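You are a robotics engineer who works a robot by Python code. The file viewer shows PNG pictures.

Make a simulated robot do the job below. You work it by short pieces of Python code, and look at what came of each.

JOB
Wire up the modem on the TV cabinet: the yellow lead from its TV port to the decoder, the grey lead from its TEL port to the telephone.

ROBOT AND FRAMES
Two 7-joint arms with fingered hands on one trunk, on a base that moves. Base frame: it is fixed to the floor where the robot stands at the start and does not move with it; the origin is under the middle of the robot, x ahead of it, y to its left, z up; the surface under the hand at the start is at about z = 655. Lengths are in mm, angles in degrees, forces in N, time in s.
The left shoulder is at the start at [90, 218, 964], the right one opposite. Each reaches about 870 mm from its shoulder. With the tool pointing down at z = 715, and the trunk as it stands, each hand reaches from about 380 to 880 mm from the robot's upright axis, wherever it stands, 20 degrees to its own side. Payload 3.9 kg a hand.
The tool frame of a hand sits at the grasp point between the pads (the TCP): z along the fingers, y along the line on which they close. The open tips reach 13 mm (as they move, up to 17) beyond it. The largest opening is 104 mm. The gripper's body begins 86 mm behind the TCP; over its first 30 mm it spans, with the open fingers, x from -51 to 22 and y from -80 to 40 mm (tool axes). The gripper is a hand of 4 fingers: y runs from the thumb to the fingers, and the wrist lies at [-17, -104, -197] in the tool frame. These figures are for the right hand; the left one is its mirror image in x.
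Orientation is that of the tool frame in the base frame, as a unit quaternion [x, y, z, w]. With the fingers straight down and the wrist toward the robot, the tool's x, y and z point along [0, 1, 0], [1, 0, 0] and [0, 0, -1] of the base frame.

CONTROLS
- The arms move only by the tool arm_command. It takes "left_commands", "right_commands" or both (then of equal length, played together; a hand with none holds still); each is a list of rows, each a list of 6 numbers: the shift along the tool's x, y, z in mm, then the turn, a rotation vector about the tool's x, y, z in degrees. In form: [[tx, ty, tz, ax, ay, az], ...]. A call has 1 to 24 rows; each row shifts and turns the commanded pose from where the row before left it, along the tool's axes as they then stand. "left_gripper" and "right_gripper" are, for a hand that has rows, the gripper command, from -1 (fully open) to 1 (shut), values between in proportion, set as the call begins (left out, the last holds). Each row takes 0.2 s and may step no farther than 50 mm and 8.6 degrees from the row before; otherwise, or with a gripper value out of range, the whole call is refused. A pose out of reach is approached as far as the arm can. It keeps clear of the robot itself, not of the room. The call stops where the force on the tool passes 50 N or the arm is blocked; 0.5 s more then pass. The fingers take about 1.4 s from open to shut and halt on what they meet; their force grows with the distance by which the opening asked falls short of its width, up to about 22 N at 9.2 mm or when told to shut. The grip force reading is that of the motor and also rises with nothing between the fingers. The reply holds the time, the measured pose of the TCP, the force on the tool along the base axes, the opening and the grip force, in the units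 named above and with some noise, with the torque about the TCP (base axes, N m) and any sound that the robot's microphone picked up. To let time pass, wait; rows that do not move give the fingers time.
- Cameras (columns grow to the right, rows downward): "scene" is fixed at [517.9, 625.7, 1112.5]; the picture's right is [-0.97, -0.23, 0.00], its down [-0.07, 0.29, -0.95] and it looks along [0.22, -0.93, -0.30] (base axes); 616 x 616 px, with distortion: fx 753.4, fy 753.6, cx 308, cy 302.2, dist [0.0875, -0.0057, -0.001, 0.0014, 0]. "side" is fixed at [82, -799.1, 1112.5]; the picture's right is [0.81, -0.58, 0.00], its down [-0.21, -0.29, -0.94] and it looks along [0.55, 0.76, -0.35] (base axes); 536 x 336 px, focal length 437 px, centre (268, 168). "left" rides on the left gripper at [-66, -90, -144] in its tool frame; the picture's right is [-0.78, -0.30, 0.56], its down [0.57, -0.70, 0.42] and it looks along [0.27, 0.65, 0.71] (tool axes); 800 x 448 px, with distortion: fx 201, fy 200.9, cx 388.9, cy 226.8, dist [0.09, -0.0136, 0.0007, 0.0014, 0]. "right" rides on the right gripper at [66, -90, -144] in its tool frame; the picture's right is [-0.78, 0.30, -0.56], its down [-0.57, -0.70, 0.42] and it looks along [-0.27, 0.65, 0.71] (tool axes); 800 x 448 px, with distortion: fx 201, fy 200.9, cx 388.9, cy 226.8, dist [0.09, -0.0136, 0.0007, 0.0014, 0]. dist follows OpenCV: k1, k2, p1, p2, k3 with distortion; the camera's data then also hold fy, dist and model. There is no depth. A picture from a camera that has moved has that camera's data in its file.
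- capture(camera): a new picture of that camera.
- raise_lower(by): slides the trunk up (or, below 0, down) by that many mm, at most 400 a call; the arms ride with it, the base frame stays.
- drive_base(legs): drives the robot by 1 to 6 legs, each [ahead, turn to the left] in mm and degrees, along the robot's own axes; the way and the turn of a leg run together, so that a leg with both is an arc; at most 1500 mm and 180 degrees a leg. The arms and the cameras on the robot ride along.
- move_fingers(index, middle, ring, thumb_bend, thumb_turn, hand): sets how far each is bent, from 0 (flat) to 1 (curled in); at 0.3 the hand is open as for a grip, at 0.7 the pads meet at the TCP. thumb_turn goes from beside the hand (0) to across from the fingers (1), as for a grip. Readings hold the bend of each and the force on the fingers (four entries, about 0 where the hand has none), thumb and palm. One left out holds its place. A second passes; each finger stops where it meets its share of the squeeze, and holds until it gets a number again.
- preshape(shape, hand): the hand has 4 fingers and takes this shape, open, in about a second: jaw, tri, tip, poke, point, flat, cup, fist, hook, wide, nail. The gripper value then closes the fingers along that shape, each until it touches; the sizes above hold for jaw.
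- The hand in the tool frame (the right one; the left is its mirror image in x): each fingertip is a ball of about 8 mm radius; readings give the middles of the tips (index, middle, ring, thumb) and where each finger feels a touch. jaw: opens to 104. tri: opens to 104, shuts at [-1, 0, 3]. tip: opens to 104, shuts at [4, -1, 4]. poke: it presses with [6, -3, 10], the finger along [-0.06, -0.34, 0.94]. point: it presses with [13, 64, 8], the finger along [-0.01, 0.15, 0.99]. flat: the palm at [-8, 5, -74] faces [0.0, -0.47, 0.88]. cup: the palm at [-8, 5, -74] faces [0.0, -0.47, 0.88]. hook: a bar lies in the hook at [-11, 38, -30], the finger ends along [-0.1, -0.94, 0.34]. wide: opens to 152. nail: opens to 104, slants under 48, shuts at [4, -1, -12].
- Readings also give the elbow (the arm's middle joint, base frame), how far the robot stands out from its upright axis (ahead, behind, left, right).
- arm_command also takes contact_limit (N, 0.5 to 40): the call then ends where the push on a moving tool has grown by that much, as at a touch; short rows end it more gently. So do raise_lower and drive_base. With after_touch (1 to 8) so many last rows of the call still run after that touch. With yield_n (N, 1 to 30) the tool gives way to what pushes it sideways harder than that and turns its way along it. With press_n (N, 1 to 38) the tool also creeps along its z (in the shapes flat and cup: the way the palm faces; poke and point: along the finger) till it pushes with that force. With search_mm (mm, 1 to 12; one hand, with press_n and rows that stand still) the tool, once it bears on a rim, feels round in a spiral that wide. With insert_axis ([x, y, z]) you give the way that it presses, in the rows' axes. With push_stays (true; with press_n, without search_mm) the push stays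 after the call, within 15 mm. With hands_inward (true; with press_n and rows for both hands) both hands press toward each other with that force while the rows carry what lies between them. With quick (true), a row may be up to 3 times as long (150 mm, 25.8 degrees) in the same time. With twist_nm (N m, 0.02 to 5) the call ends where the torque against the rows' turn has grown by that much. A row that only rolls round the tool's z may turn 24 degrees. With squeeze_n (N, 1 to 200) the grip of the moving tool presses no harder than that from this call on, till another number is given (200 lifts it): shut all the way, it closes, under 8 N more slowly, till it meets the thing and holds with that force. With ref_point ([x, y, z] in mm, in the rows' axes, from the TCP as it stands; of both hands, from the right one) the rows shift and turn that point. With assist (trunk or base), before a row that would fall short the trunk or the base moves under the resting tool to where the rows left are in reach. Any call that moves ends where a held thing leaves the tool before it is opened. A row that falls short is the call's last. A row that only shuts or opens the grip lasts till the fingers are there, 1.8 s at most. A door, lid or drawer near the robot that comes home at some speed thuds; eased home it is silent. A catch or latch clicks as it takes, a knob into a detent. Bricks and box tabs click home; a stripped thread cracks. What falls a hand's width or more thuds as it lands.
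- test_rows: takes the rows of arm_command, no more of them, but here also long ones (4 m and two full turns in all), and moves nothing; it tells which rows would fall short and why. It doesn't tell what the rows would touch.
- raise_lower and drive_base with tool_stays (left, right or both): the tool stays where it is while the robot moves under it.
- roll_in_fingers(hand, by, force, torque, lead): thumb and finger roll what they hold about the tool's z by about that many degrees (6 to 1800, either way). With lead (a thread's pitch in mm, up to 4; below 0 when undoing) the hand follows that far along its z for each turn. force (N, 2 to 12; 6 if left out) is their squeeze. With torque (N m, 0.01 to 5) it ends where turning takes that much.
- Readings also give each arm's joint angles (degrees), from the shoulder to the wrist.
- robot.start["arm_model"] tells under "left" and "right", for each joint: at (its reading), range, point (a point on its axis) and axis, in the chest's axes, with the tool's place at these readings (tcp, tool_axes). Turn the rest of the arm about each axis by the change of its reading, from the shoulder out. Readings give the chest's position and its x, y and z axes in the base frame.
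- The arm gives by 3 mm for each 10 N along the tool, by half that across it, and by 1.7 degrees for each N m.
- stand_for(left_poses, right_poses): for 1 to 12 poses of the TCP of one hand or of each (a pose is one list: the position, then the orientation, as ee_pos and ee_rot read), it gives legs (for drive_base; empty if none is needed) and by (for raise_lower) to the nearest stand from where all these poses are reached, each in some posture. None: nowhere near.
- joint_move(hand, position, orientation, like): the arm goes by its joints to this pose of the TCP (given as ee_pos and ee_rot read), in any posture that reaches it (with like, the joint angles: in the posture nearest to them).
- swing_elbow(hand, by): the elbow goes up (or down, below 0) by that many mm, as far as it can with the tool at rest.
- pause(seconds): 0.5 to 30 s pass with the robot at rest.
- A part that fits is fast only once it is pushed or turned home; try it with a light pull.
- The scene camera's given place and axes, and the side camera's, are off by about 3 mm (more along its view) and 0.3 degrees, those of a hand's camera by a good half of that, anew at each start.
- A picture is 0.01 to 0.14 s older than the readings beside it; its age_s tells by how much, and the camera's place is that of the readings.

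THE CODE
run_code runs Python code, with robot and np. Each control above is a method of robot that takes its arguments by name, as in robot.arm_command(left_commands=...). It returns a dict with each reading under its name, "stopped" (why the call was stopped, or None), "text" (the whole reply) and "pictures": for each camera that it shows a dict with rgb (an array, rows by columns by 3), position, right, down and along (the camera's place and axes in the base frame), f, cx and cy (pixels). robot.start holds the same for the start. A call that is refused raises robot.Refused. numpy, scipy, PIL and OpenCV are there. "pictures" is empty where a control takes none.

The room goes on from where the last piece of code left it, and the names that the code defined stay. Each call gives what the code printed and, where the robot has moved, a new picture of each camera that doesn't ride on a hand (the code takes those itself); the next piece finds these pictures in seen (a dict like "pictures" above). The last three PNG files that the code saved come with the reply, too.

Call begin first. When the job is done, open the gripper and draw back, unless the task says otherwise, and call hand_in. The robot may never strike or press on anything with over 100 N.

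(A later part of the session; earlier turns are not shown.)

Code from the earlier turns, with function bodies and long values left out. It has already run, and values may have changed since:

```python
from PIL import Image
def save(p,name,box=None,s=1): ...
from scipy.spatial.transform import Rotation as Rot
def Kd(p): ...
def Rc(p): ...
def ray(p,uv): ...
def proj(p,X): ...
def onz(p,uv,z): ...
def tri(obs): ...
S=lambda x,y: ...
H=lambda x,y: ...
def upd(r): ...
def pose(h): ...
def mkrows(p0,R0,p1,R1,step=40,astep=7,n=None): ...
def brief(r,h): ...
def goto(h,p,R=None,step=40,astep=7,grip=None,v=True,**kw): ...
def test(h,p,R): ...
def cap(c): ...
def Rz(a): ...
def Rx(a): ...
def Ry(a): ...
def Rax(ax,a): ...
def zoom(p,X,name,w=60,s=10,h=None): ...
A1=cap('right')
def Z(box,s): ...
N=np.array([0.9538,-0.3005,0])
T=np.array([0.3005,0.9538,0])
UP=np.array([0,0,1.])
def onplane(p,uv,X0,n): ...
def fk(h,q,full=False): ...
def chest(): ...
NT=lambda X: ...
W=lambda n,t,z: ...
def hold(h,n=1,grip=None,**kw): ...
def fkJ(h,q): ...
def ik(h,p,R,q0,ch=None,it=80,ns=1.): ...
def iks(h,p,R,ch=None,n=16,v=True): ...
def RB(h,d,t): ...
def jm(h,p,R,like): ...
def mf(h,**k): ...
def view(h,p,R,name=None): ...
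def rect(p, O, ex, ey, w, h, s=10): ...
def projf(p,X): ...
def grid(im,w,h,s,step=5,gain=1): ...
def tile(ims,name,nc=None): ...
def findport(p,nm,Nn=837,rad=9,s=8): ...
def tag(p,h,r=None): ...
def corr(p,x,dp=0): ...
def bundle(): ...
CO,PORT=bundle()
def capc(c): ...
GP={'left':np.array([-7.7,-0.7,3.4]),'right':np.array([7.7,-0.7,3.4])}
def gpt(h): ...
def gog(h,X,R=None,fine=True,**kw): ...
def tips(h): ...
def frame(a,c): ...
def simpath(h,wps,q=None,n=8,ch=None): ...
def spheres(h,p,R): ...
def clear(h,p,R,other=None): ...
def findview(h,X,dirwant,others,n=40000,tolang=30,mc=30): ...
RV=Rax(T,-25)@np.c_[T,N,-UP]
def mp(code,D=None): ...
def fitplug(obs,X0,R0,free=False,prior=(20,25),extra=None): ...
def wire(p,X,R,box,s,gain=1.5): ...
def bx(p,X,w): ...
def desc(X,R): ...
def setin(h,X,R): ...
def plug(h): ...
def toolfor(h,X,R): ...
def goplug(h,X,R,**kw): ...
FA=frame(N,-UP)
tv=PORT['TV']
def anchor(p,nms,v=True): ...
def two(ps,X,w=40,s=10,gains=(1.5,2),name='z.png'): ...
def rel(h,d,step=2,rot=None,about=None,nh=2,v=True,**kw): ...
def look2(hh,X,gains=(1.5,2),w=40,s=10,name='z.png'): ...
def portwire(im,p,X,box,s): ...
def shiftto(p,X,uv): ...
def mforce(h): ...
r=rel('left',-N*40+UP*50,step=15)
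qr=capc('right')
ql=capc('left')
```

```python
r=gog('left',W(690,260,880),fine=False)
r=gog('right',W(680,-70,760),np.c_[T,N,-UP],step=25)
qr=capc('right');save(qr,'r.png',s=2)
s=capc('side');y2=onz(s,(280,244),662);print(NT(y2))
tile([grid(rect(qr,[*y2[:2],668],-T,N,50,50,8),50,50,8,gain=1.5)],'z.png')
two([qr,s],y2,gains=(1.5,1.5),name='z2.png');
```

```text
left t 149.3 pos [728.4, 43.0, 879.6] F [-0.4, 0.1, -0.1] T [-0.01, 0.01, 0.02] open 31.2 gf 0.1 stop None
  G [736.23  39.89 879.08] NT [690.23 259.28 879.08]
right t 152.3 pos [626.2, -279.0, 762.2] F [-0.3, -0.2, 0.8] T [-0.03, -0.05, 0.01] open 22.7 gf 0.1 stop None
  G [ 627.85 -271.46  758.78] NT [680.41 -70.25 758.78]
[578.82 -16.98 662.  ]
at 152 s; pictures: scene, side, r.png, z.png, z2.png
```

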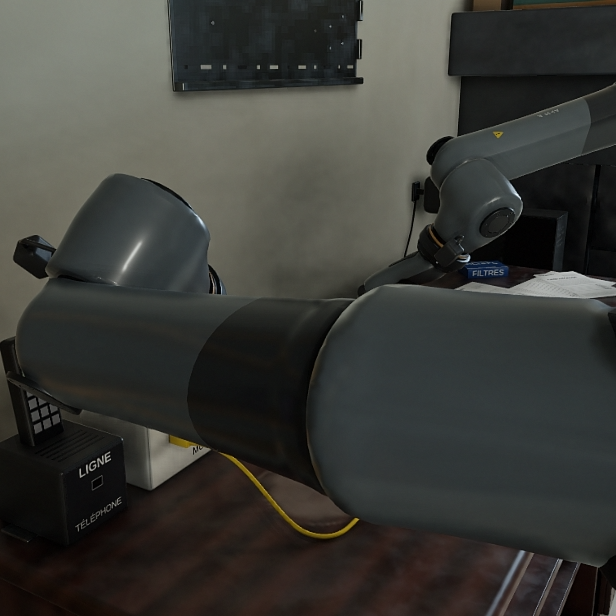

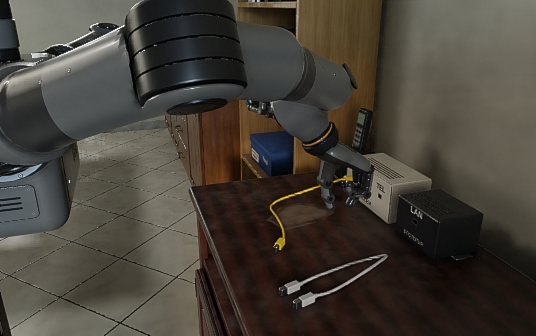

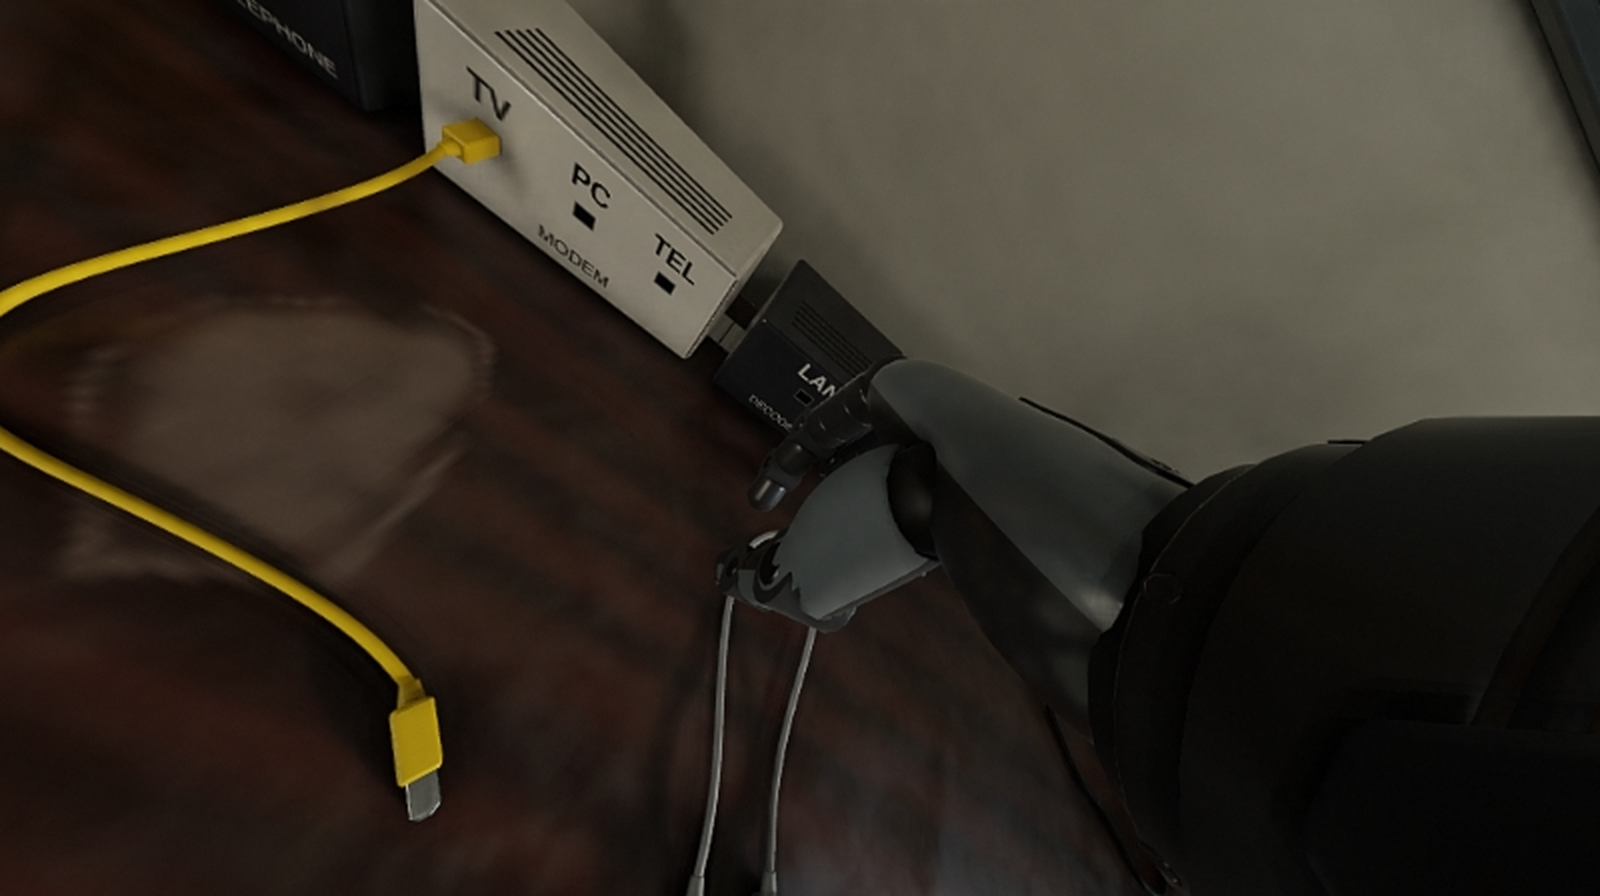

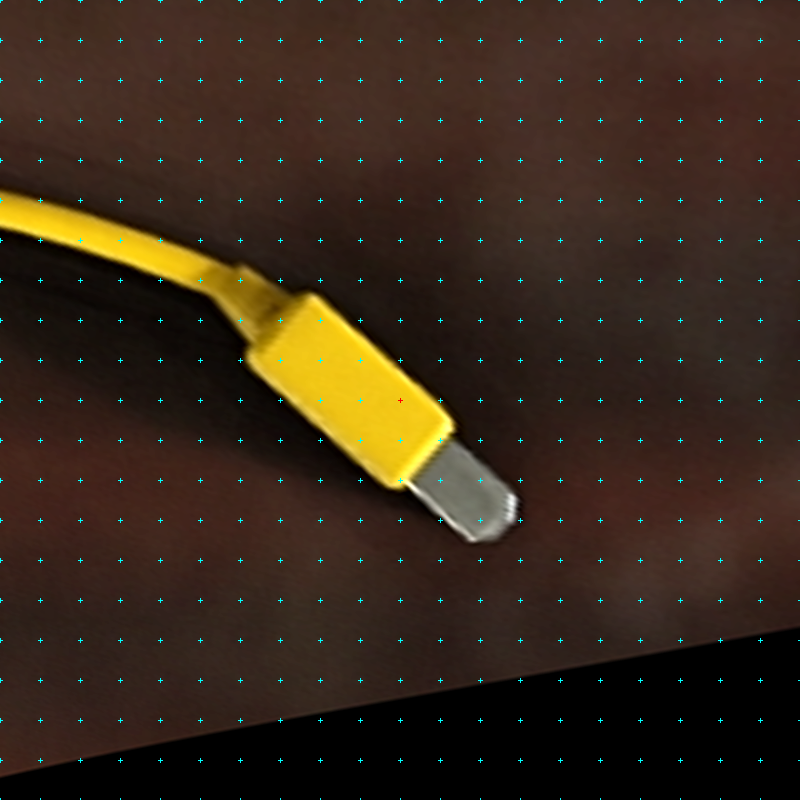

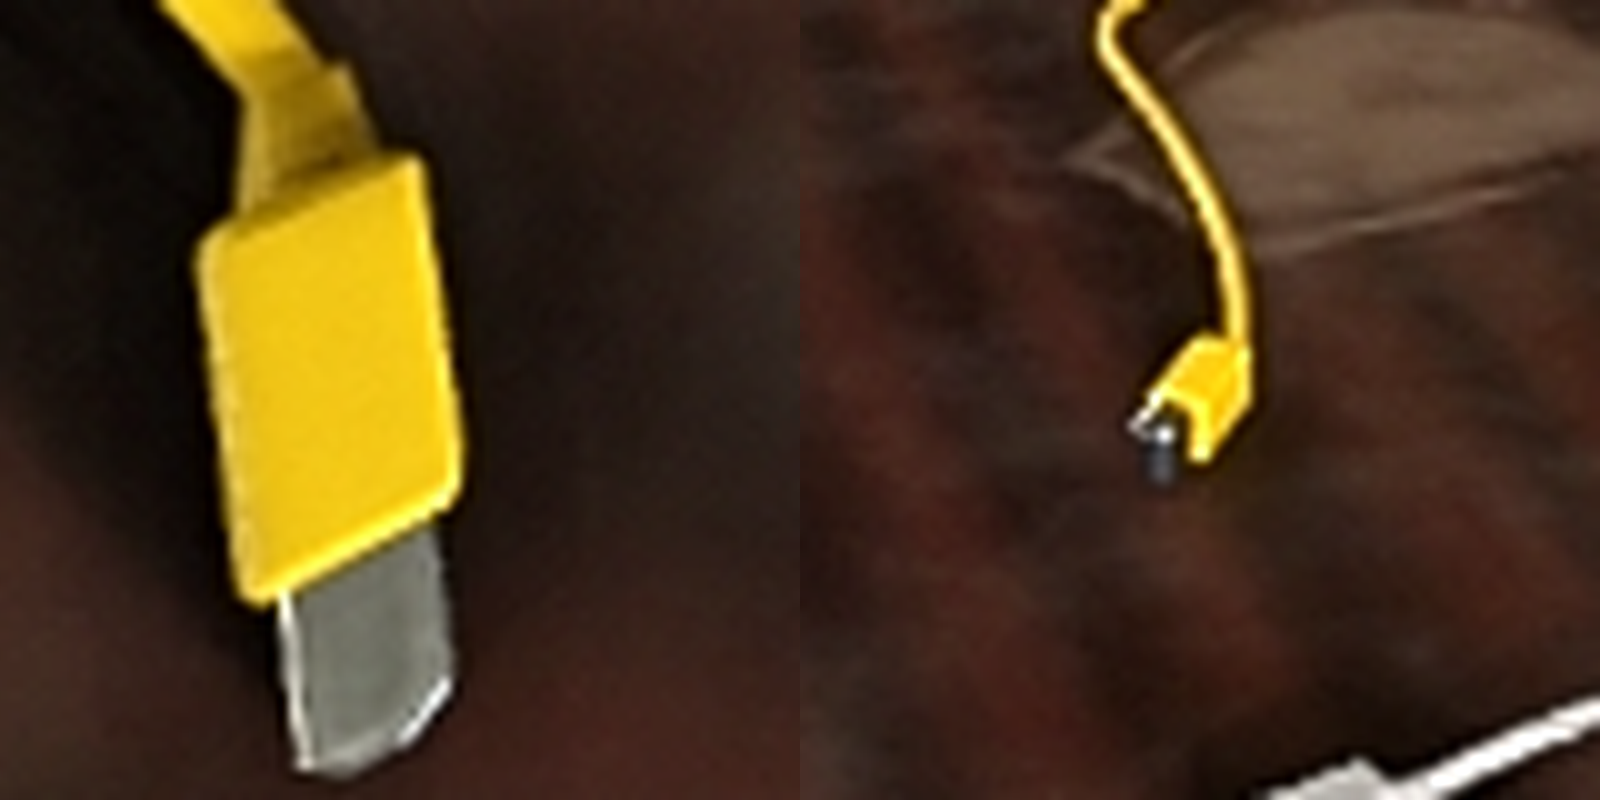

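```python
d2=-0.725*T-0.69*N;d2/=np.linalg.norm(d2)
Y2=W(579.9,-10.9,666)-d2*1.5
R2=RB('right',d2,20)
PRr=frame([np.cos(np.radians(20)),-0.12,np.sin(np.radians(20))],[0,1,0.1])
RAr=FA@PRr.T
lan=PORT['LAN']
wp=[(Y2+UP*90,RB('right',T,20)),(Y2+UP*90,RB('right',T-N,20)),(Y2+UP*60,R2),(Y2,R2)]
print('via left turn');simpath('right',wp)
iks('right',Y2-R2@GP['right'],R2);
print('LAN');iks('right',lan-N*14,RAr);
print('grey apex',NT(onz(corr(A1,CO['right']),H(775,378),657)))
```

```text
via left turn
[  88.   81.  -87.  124. -113.   46.  -98.] minmargin 20 err 0.0 elbow [ 331. -393. 1039.] wrist [ 477. -101.  935.]
[  45.   65.  -42.  102.  -82.   59. -172.] minmargin 0 err 36.4 elbow [ 336. -391.  889.] wrist [ 573. -148.  936.]
[  75.   11.  -48.   19.  -91.  115. -172.] minmargin 0 err 402.5 elbow [ 458. -122.  899.] wrist [770.  17. 873.]
[  75.    6.  -57.    6.  -85.  109. -172.] minmargin 0 err 436.1 elbow [451. -97. 886.] wrist [768.   6. 810.]
   [ 82.  34. -97.  55. -44.  94.  79.] margin 21 elbow NT [ 460. -221.  940.]
   [ 75.  35. -72.  73. 122. -98. -76.] margin 17 elbow NT [ 454. -234.  921.]
LAN
   [ 61.  45. -63.  41. -51.  65. -79.] margin 39 elbow NT [ 416. -301.  879.]
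   [ 54.  39. -38.  38. -75.  72. -76.] margin 36 elbow NT [ 412. -286.  850.]
   [ 85.  -3. 101.  43. -35. -93.  86.] margin 20 elbow NT [458. -98. 916.]
   [  87.   -4.  122.   61.  130.   94. -116.] margin 19 elbow NT [455. -87. 913.]
grey apex [ 763.94 -130.57  657.  ]
at 152 s; pictures: none, as the robot has not moved
```

```python
wp=[(W(660,-70,790),RB('right',N,20)),(W(620,-50,780),RB('right',-T,20)),(Y2+UP*50,R2)]
simpath('right',wp+[(Y2,R2)])
lo=spheres('left',*pose('left'))
for X,R in wp:print(clear('right',X-R@GP['right'],R,lo))
for X,R in wp[:2]:
    r=gog('right',X,R,fine=False)
    assert not r['stopped']
r=gog('right',Y2+UP*30,R2,step=20)
print(r['right_joint angles'])
qr=capc('right');save(qr,'r.png',s=2)
tile([grid(rect(qr,W(579.9,-10.9,668.3),d2,np.cross(UP,d2),40,30,10),40,30,10,gain=1.5)],'z.png')
```

```text
[ 110.   49. -102.   94.  -98.   97.  -21.] minmargin 18 err 0.0 elbow [ 425. -251. 1093.] wrist [569.  34. 969.]
[ 104.   28. -115.   51.  -45.  114.   39.] minmargin 1 err 0.0 elbow [ 461. -166. 1038.] wrist [724.  42. 959.]
[  90.   37. -104.   59.  -36.   94.   80.] minmargin 3 err 0.0 elbow [ 460. -225.  984.] wrist [719. -15. 895.]
[  83.   34. -100.   55.  -42.   93.   79.] minmargin 21 err 0.0 elbow [ 461. -220.  945.] wrist [719. -15. 845.]
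{'table': np.float64(121.478483091312), 'dev': np.float64(171.41362476616104), 'hand': np.float64(201.34545412245103)}
{'table': np.float64(111.478483091312), 'dev': np.float64(181.26472570368034), 'hand': np.float64(163.40088128102275)}
{'table': np.float64(47.478483091312), 'dev': np.float64(131.56218213155984), 'hand': np.float64(198.45846851443991)}
right t 155.6 pos [600.3, -264.1, 791.1] F [0.7, -0.9, -0.2] T [0.01, -0.01, -0.03] open 22.7 gf 0.0 stop None
  G [ 608.54 -265.88  790.54] NT [660.32 -70.73 790.54]
right t 158.6 pos [577.8, -224.7, 780.9] F [0.7, 0.3, 0.0] T [-0.01, -0.03, 0.0] open 22.7 gf 0.0 stop None
  G [ 575.83 -232.9   780.42] NT [619.21 -49.1  780.42]
right t 162.0 pos [558.2, -178.8, 696.1] F [-0.3, -0.3, 0.3] T [-0.04, 0.0, 0.01] open 22.7 gf 0.1 stop None
  G [ 551.21 -183.51  695.54] NT [580.89  -9.39 695.54]
[92.4, 34.5, -113.4, 58.8, -29.4, 90.3, 75.0]
at 162 s; pictures: scene, side, r.png, z.png
```

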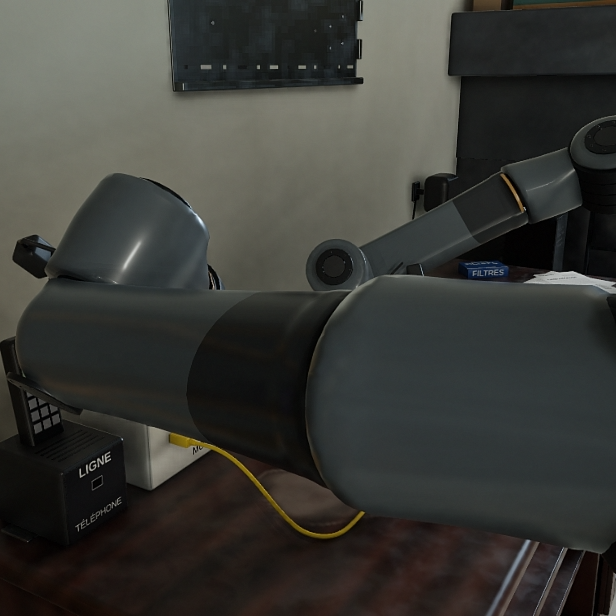

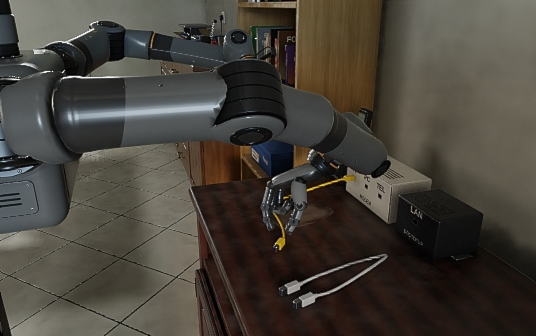

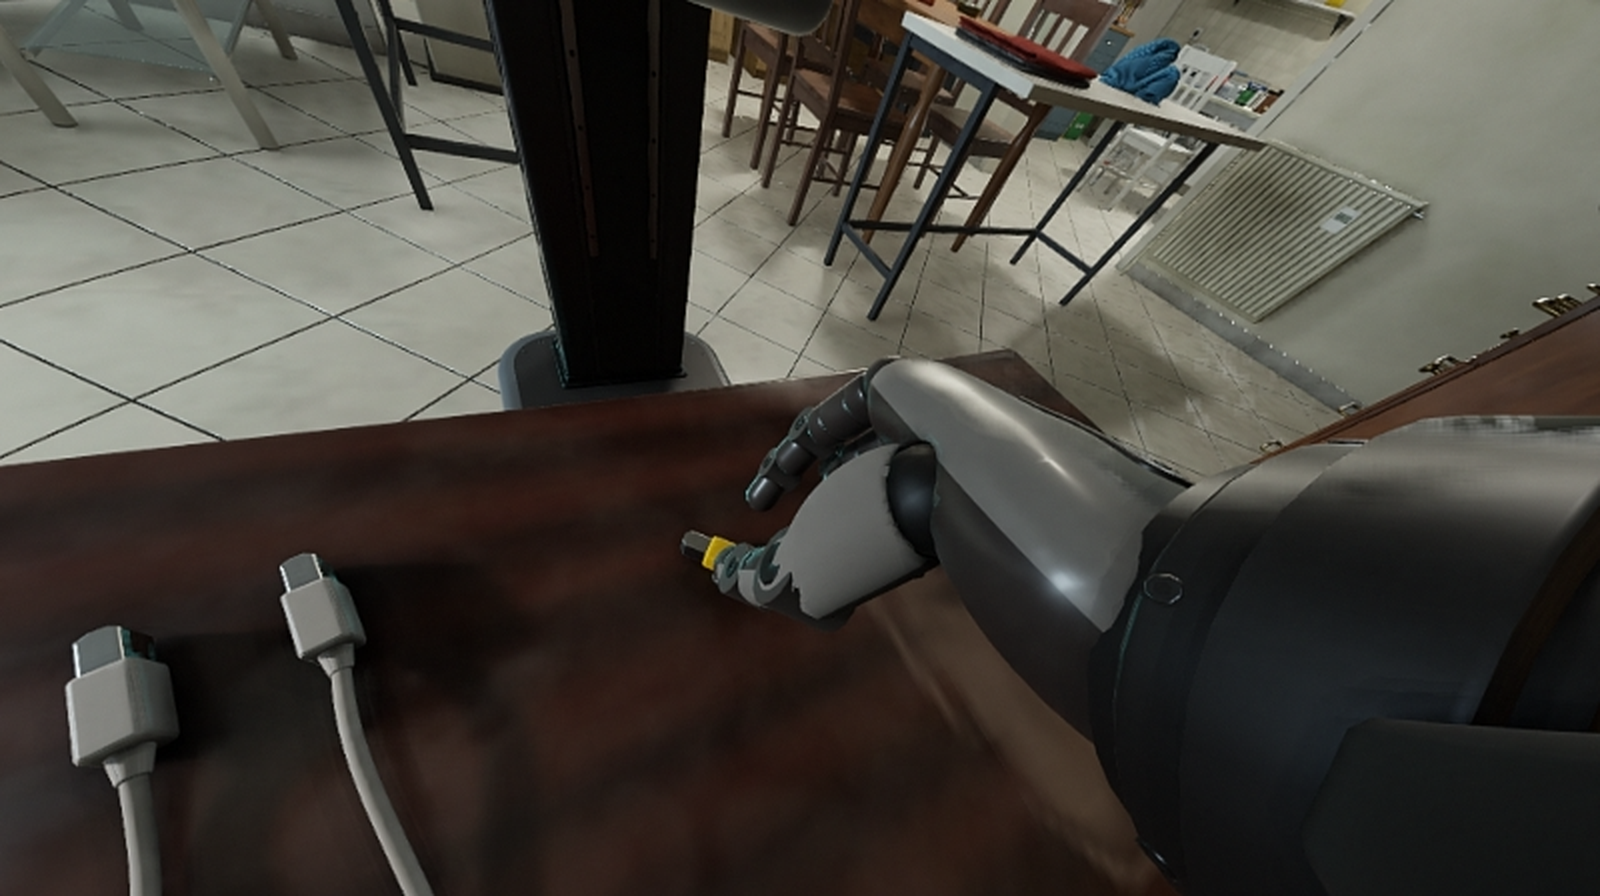

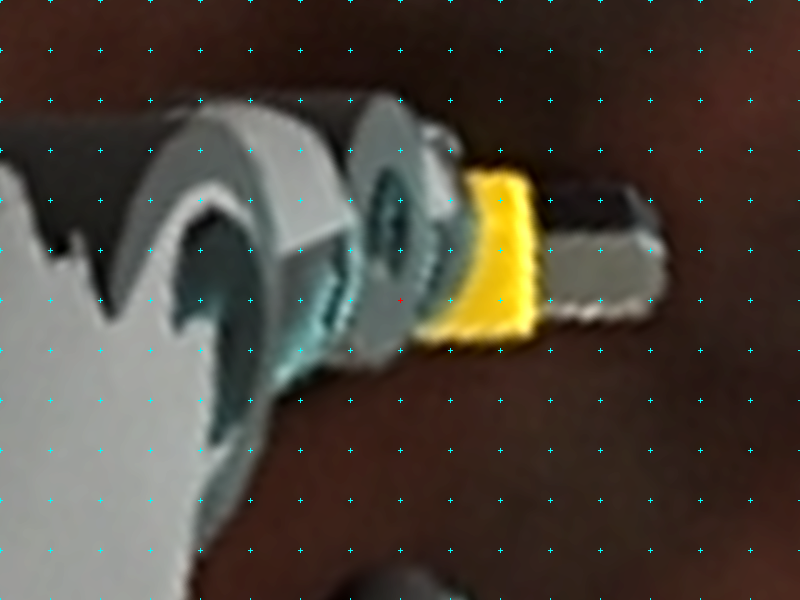

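```python
Y2g=Y2+np.cross(UP,d2)*3.2
r=gog('right',Y2g+UP*4,R2,step=6)
r=rel('right',-UP*8,step=0.8,contact_limit=1.8,nh=0)
print(r.get('right_touch'),tips('right')[:,2])
q=capc('right');zoom(q,gpt('right'),'z.png',50,8)
```

```text
right t 165.0 pos [559.2, -180.5, 671.0] F [0.0, -0.3, -0.2] T [0.0, -0.03, 0.02] open 22.7 gf 0.1 stop None
  G [ 552.17 -185.15  670.44] NT [582.3  -10.67 670.44]
right t 167.1 F(NTZ) [-0.48 -0.15  2.1 ] ff [0.0, 0.1, 0.0, 0.0, 1.8, 0.0] stop stopped in row 8 (right hand): the force on the tool changed by as much as was asked; the commanded pose now lies on the row's line, as far along as the tool got G [582.9  -10.58 666.74]
[None, None, None, [2.2, -22.7, 13.3]] [666.   665.99]
z.png box (324, 214, 424, 314) s 8
at 167 s; pictures: scene, side, z.png
```

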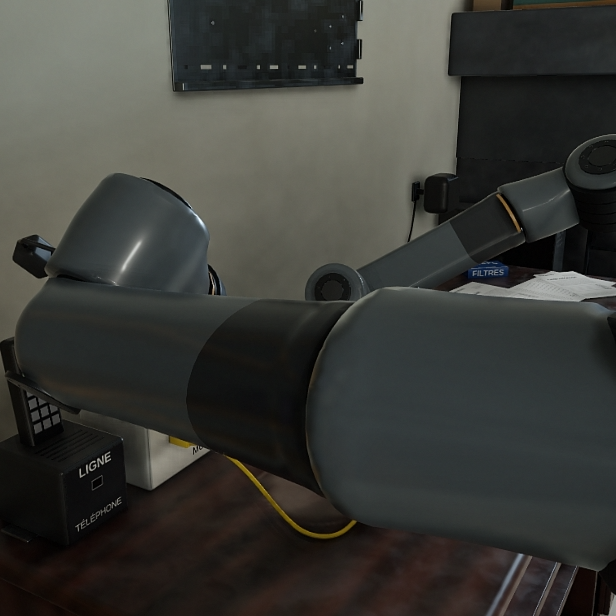

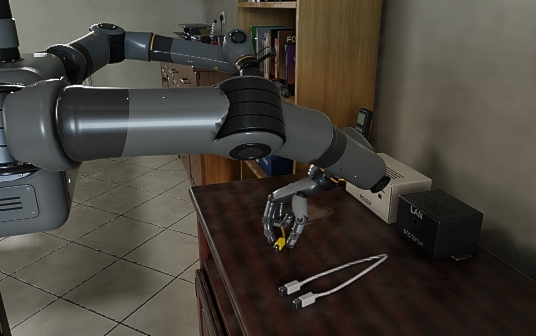

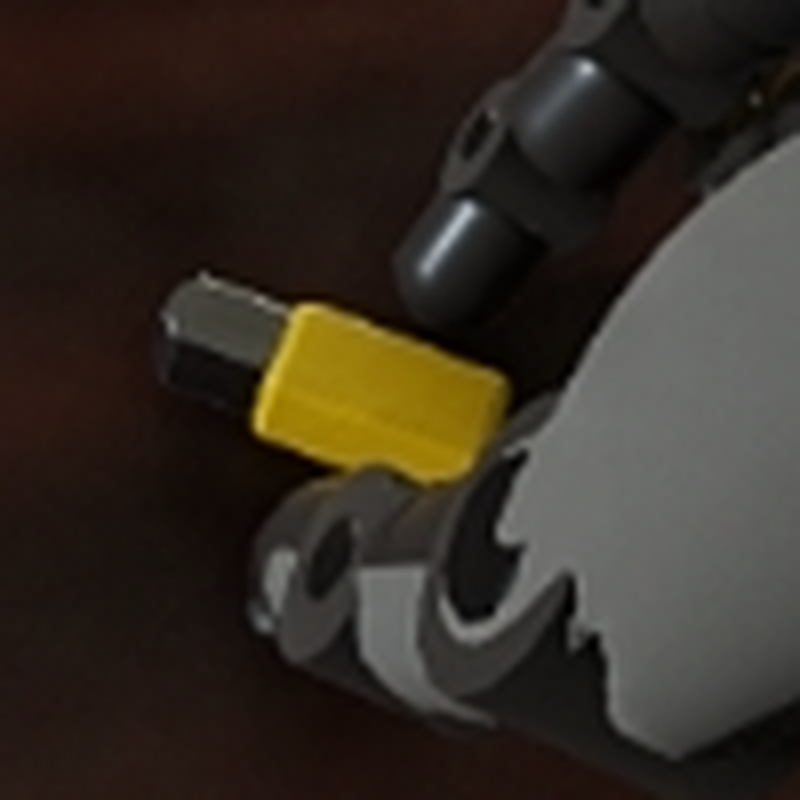

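```python
r=mf('right',index=0.63,thumb_bend=0.655,thumb_turn=0.94)
print(r['right_force'],r.get('right_touch'))
if max(r['right_finger forces'])<0.5:
    r=rel('right',-UP*3,step=0.5,contact_limit=1.5,nh=0);print(r.get('right_touch'),tips('right')[:,2])
r=mf('right',index=0.78,thumb_bend=0.78,thumb_turn=0.94);print(r['right_force'],r.get('right_touch'),tips('right')[:,2])
q0=capc('right')
r=rel('right',UP*30,step=4);print(r['right_fingertips'],r.get('right_touch'))
q=capc('right');two([q0,q],gpt('right'),gains=(1.5,1.5));
```

```text
{'index': 0.63, 'thumb_bend': 0.655, 'thumb_turn': 0.94} -> [0.63, 0.93, 0.95, 0.64, 0.95] idx [8.5, 16.7, 3.5] th [8.6, -18.1, 2.5] [0.0, 0.0, 0.0, 0.0, 1.0, 0.0] 19.1
[0.4, -0.5, 0.2] [None, None, None, [3.5, -20.4, 13.4]]
{'index': 0.78, 'thumb_bend': 0.78, 'thumb_turn': 0.94} -> [0.65, 0.93, 0.95, 0.73, 0.96] idx [8.2, 14.5, 4.3] th [9.5, -8.5, 2.5] [12.4, 0.0, 0.0, 0.0, 12.3, 0.1] 7.7
[0.0, 0.3, 0.7] [[7.9, 9.4, 2.8], None, None, [8.8, -2.5, 2.6]] [665.56 667.7 ]
right t 171.6 F(NTZ) [-0.05  0.82  0.  ] ff [12.1, 0.1, 0.0, 0.1, 12.1, 0.0] stop None G [582.42 -11.05 695.84]
[[8.2, 14.5, 4.3], [-10.2, -4.1, -45.0], [-30.7, -7.3, -54.7], [9.5, -8.5, 2.5]] [[8.3, 9.9, 2.7], None, None, [8.5, -1.8, 2.4]]
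at 172 s; pictures: scene, side, z.png
```

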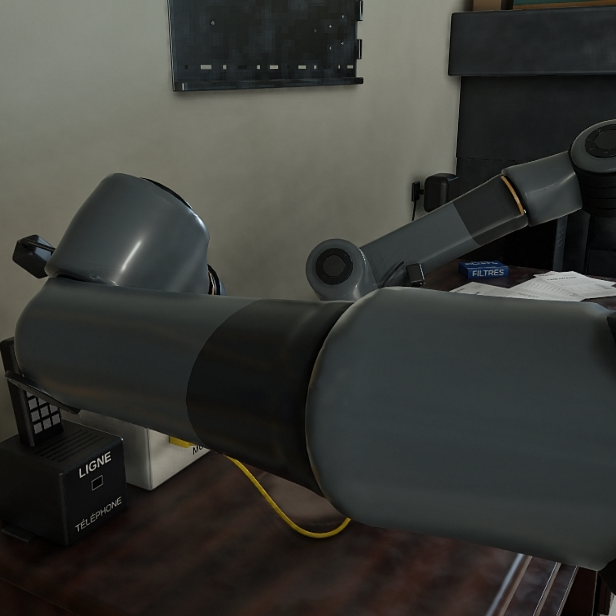

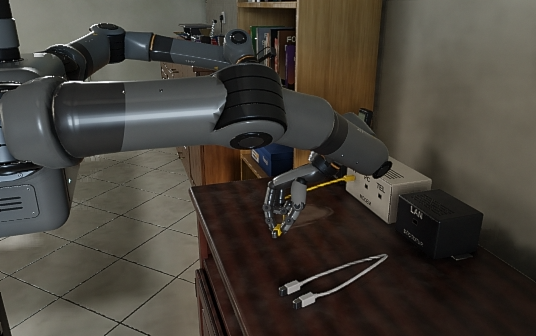

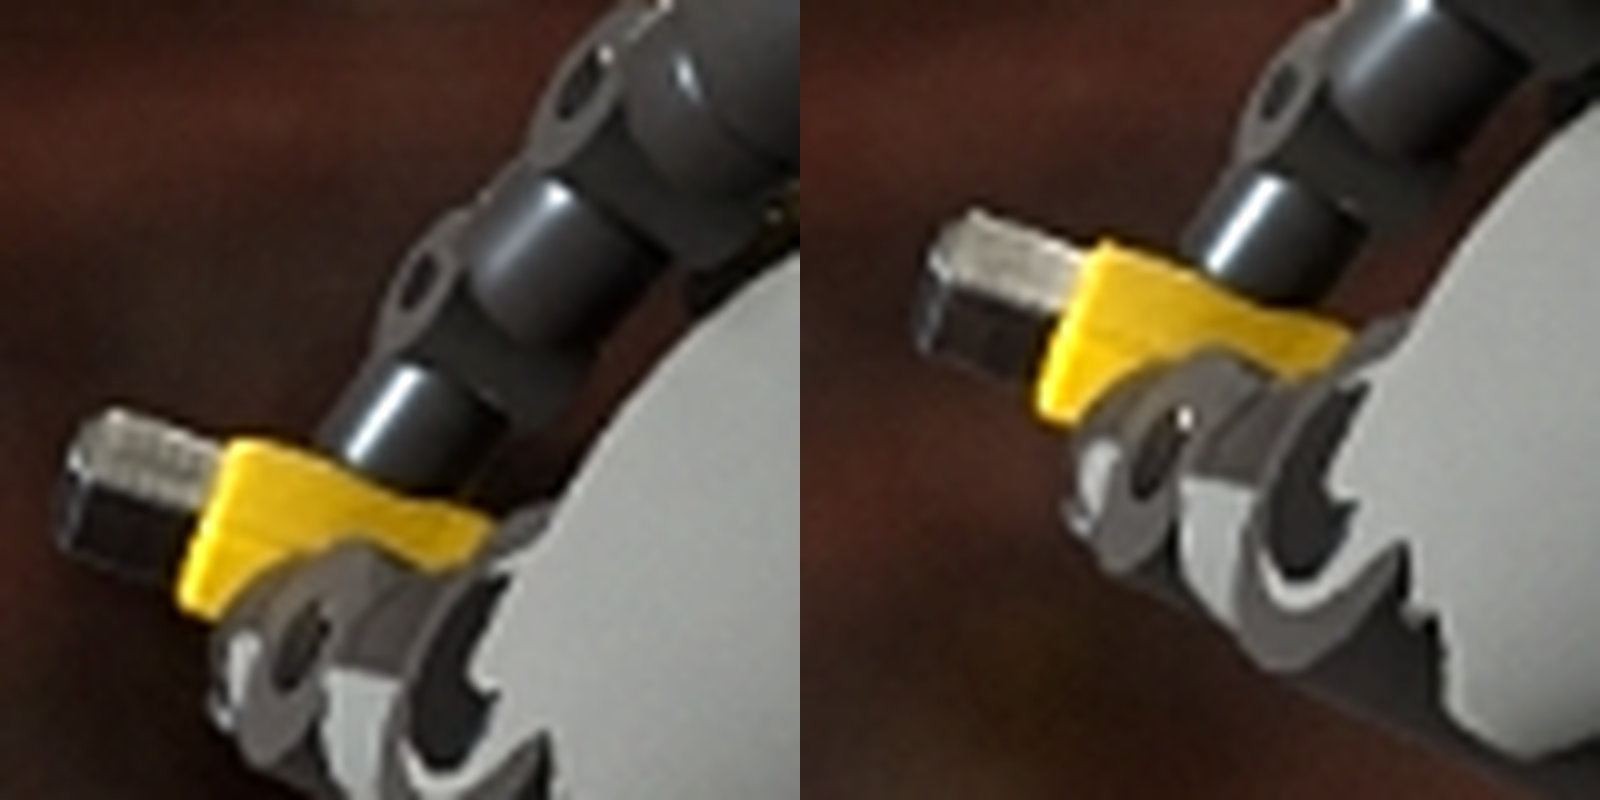

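```python
def RR(h,d,roll,t=20):
    d=np.array(d,float);d/=np.linalg.norm(d)
    return Rax(d,roll if h=='right' else -roll)@RB(h,d,t)
wp=[(W(595,-20,725),RR('right',-T-0.4*N,25)),(W(620,-35,735),RR('right',-T+0.3*N,55)),(W(670,-60,740),RR('right',N-0.7*T,80)),(W(740,-85,740),RAr)]
simpath('right',wp)
lo=spheres('left',*pose('left'))
for X,R in wp:print(clear('right',X-R@GP['right'],R,lo))
ims=[]
for X,R in wp:
    r=gog('right',X,R,fine=False,step=12,astep=4);print(r['right_finger forces'],r['right_joint angles'])
    s=capc('side');ims.append(Image.fromarray(s['rgb']).crop((220,130,460,310)).resize((720,540),Image.LANCZOS))
    if r['stopped']:break
tile(ims,'z.png',2)
hold('right',2);qr=capc('right');save(qr,'r.png',s=2)
```

```text
[ 100.   37. -104.   73.  -60.   89.   80.] minmargin 24 err 0.0 elbow [ 457. -210. 1032.] wrist [646.  58. 931.]
[ 103.   52. -101.  107.  -98.   73.   75.] minmargin 28 err 0.0 elbow [ 427. -272. 1067.] wrist [510.  27. 923.]
[  82.   80.  -92.  117. -115.   31.   35.] minmargin 25 err 0.0 elbow [ 333. -397. 1017.] wrist [ 504. -138.  873.]
[ 58.  69. -71.  79. -44.  51. -69.] minmargin 31 err 0.0 elbow [ 351. -388.  929.] wrist [ 662. -253.  870.]
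{'table': np.float64(56.13782016840298), 'dev': np.float64(207.18286186974365), 'hand': np.float64(142.64442598835805)}
{'table': np.float64(47.12480783971364), 'dev': np.float64(204.69680156750644), 'hand': np.float64(221.96024870134937)}
{'table': np.float64(32.020342707464124), 'dev': np.float64(154.2035953300563), 'hand': np.float64(323.4518049675463)}
{'table': np.float64(29.82628337735673), 'dev': np.float64(83.92277454927631), 'hand': np.float64(349.27559476810075)}
right t 173.9 pos [566.3, -190.8, 725.1] F [0.5, -0.2, 0.3] T [0.0, 0.03, 0.0] open 8.1 gf 12.3 stop None
  G [ 561.69 -197.87  724.83] NT [595.2  -19.94 724.83]
[12.2, 0.0, 0.0, 0.1, 12.1, 0.0] [107.4, 35.4, -115.6, 74.5, -49.7, 83.0, 75.8]
right t 177.0 pos [579.1, -212.3, 735.8] F [0.9, -0.1, 0.0] T [0.01, 0.01, -0.02] open 8.1 gf 12.1 stop None
  G [ 579.81 -220.71  736.09] NT [619.35 -36.28 736.09]
[12.2, 0.0, 0.0, 0.0, 12.3, 0.1] [120.8, 45.2, -120.7, 106.2, -85.7, 57.9, 76.3]
right t 179.8 pos [616.1, -252.3, 737.7] F [-0.5, -0.4, -0.4] T [-0.03, 0.0, 0.03] open 8.1 gf 11.8 stop None
  G [ 621.77 -258.53  738.26] NT [670.74 -59.75 738.26]
[12.3, 0.0, 0.0, 0.0, 12.2, 0.0] [115.5, 70.7, -128.8, 116.7, -121.2, 17.7, 56.8]
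right t 182.7 pos [672.2, -301.8, 740.6] F [1.2, 0.4, 0.5] T [0.01, 0.0, 0.01] open 7.5 gf 12.2 stop None
  G [ 680.39 -303.85  740.27] NT [740.26 -85.35 740.27]
[12.0, 0.0, 0.0, 0.1, 11.9, 0.1] [68.3, 71.9, -87.0, 81.3, -33.2, 46.3, -74.9]
at 183 s; pictures: scene, side, z.png, r.png
```

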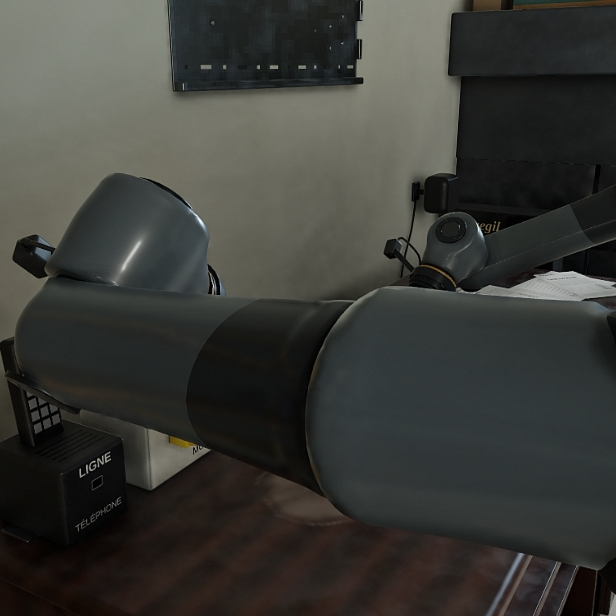

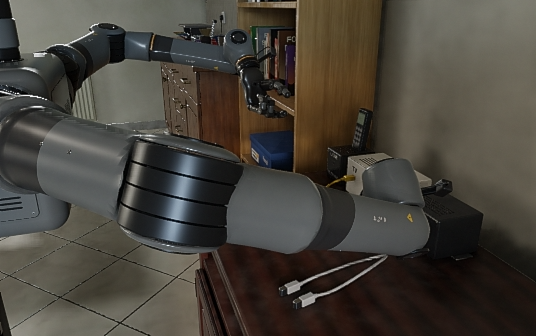

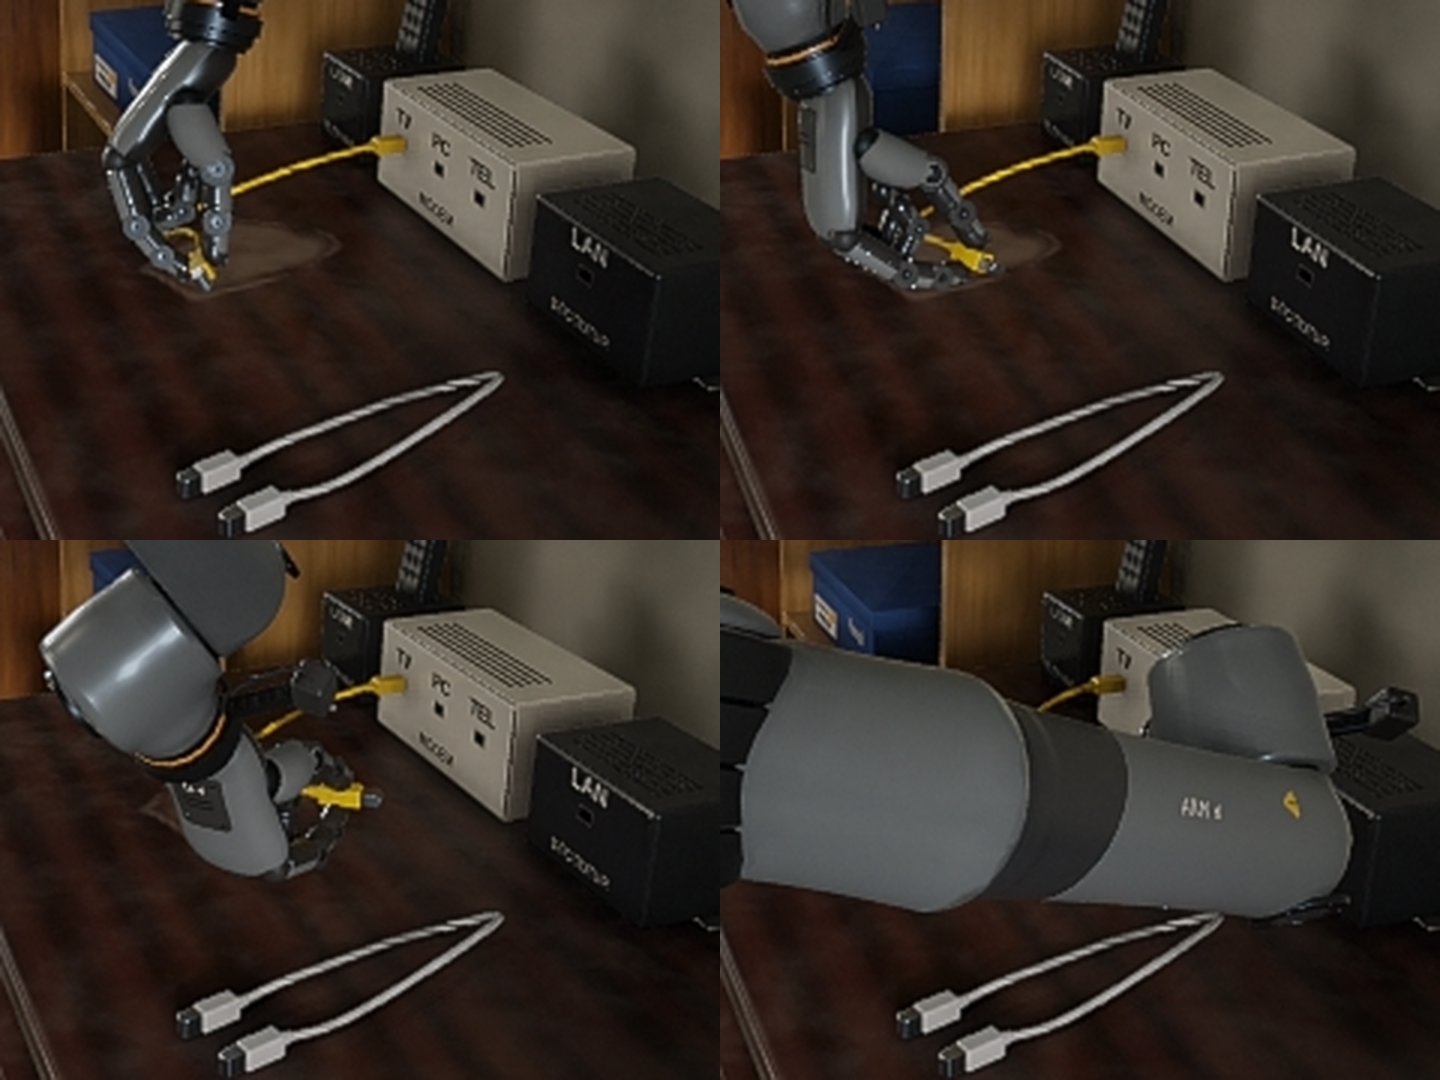

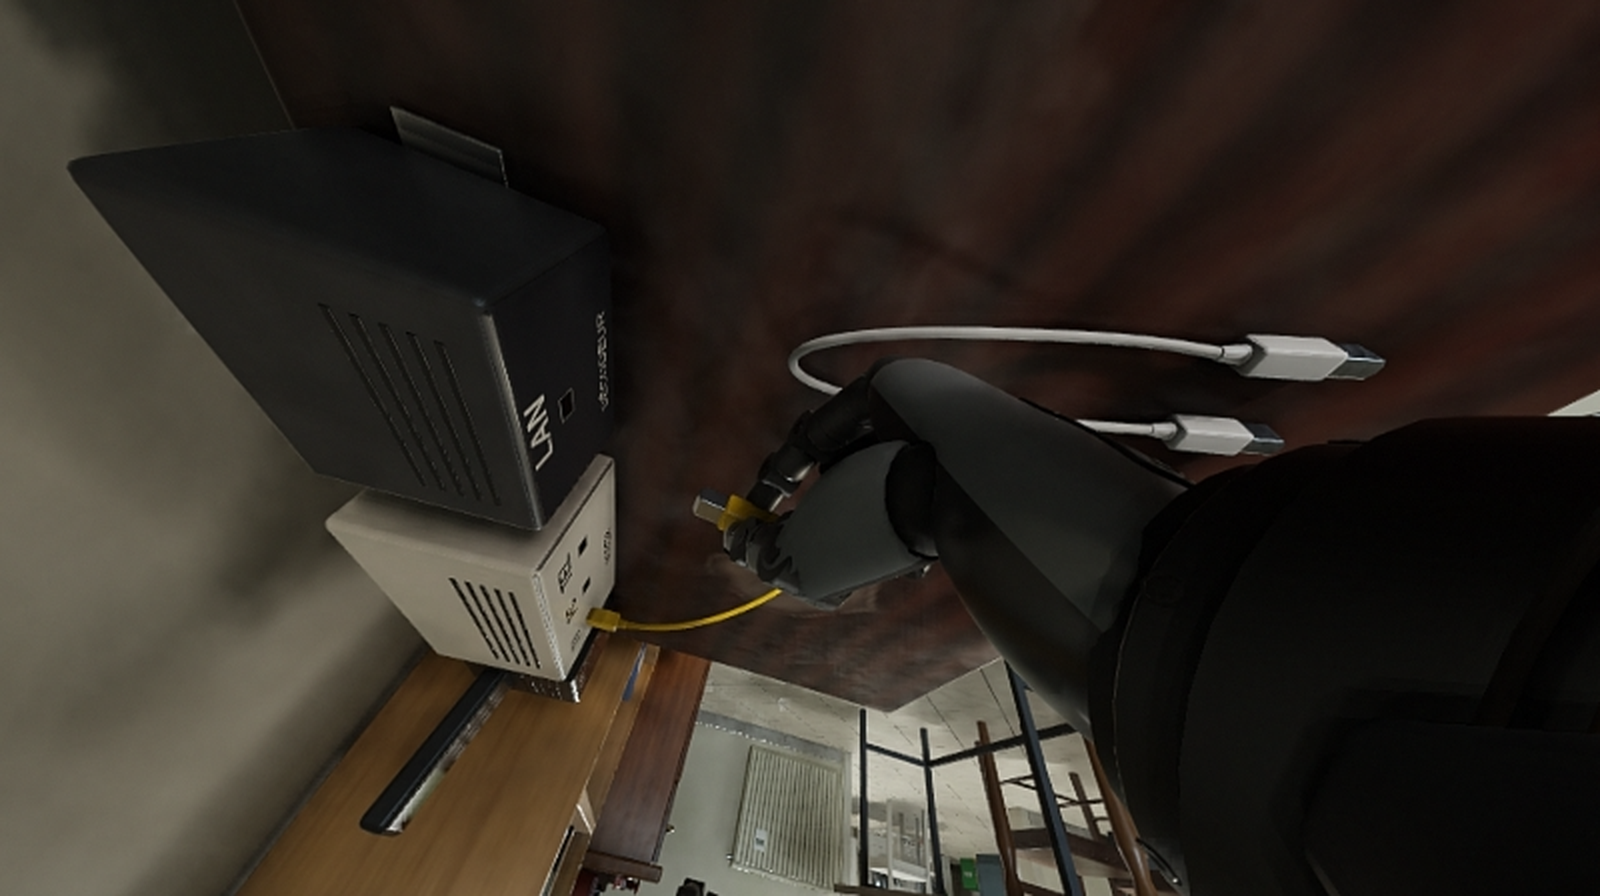

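```python
wp=[(W(720,160,840),Rot.from_matrix(np.array([pose('left')[1],RV])).mean().as_matrix()),(W(770,35,768),RV)]
simpath('left',wp)
ro=spheres('right',*pose('right'))
for X,R in wp:print(clear('left',X-R@GP['left'],R,ro))
r=gog('left',*wp[0],fine=False)
r=gog('left',*wp[1],step=25);print(r['left_joint angles'],r['right_finger forces'])
(qr,ql),(zr,zl)=look2(['right','left'],gpt('right')+N*8,gains=(2.5,1.5));save(ql,'l.png',s=2)
```

```text
[ 90.  69. -80.  90. -86.  63. -81.] minmargin 51 err 0.0 elbow [ 378.  478. 1037.] wrist [ 624.  240. 1029.]
[ 105.   38. -100.   88. -137.   58.  -84.] minmargin 27 err 0.0 elbow [ 449.  331. 1061.] wrist [592.  59. 905.]
{'table': np.float64(167.39355178117466), 'dev': np.float64(112.87820360967213), 'hand': np.float64(238.71966380044864)}
{'table': np.float64(99.65836102920821), 'dev': np.float64(52.78278688668985), 'hand': np.float64(98.72088451081285)}
left t 185.9 pos [731.5, -57.1, 839.7] F [0.6, 0.4, 0.8] T [0.04, -0.01, 0.01] open 31.2 gf 0.1 stop None
  G [734.79 -64.78 840.92] NT [720.31 159.01 840.92]
left t 189.0 pos [746.7, -190.4, 771.3] F [0.5, 0.2, 0.5] T [-0.01, 0.0, 0.02] open 31.2 gf 0.1 stop None
  G [ 745.17 -198.01  767.96] NT [770.24  35.06 767.96]
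[103.2, 38.7, -98.1, 87.8, -138.0, 58.7, -84.4] [12.1, 0.0, 0.1, 0.0, 11.9, 0.0]
at 189 s; pictures: scene, side, z.png, l.png
```

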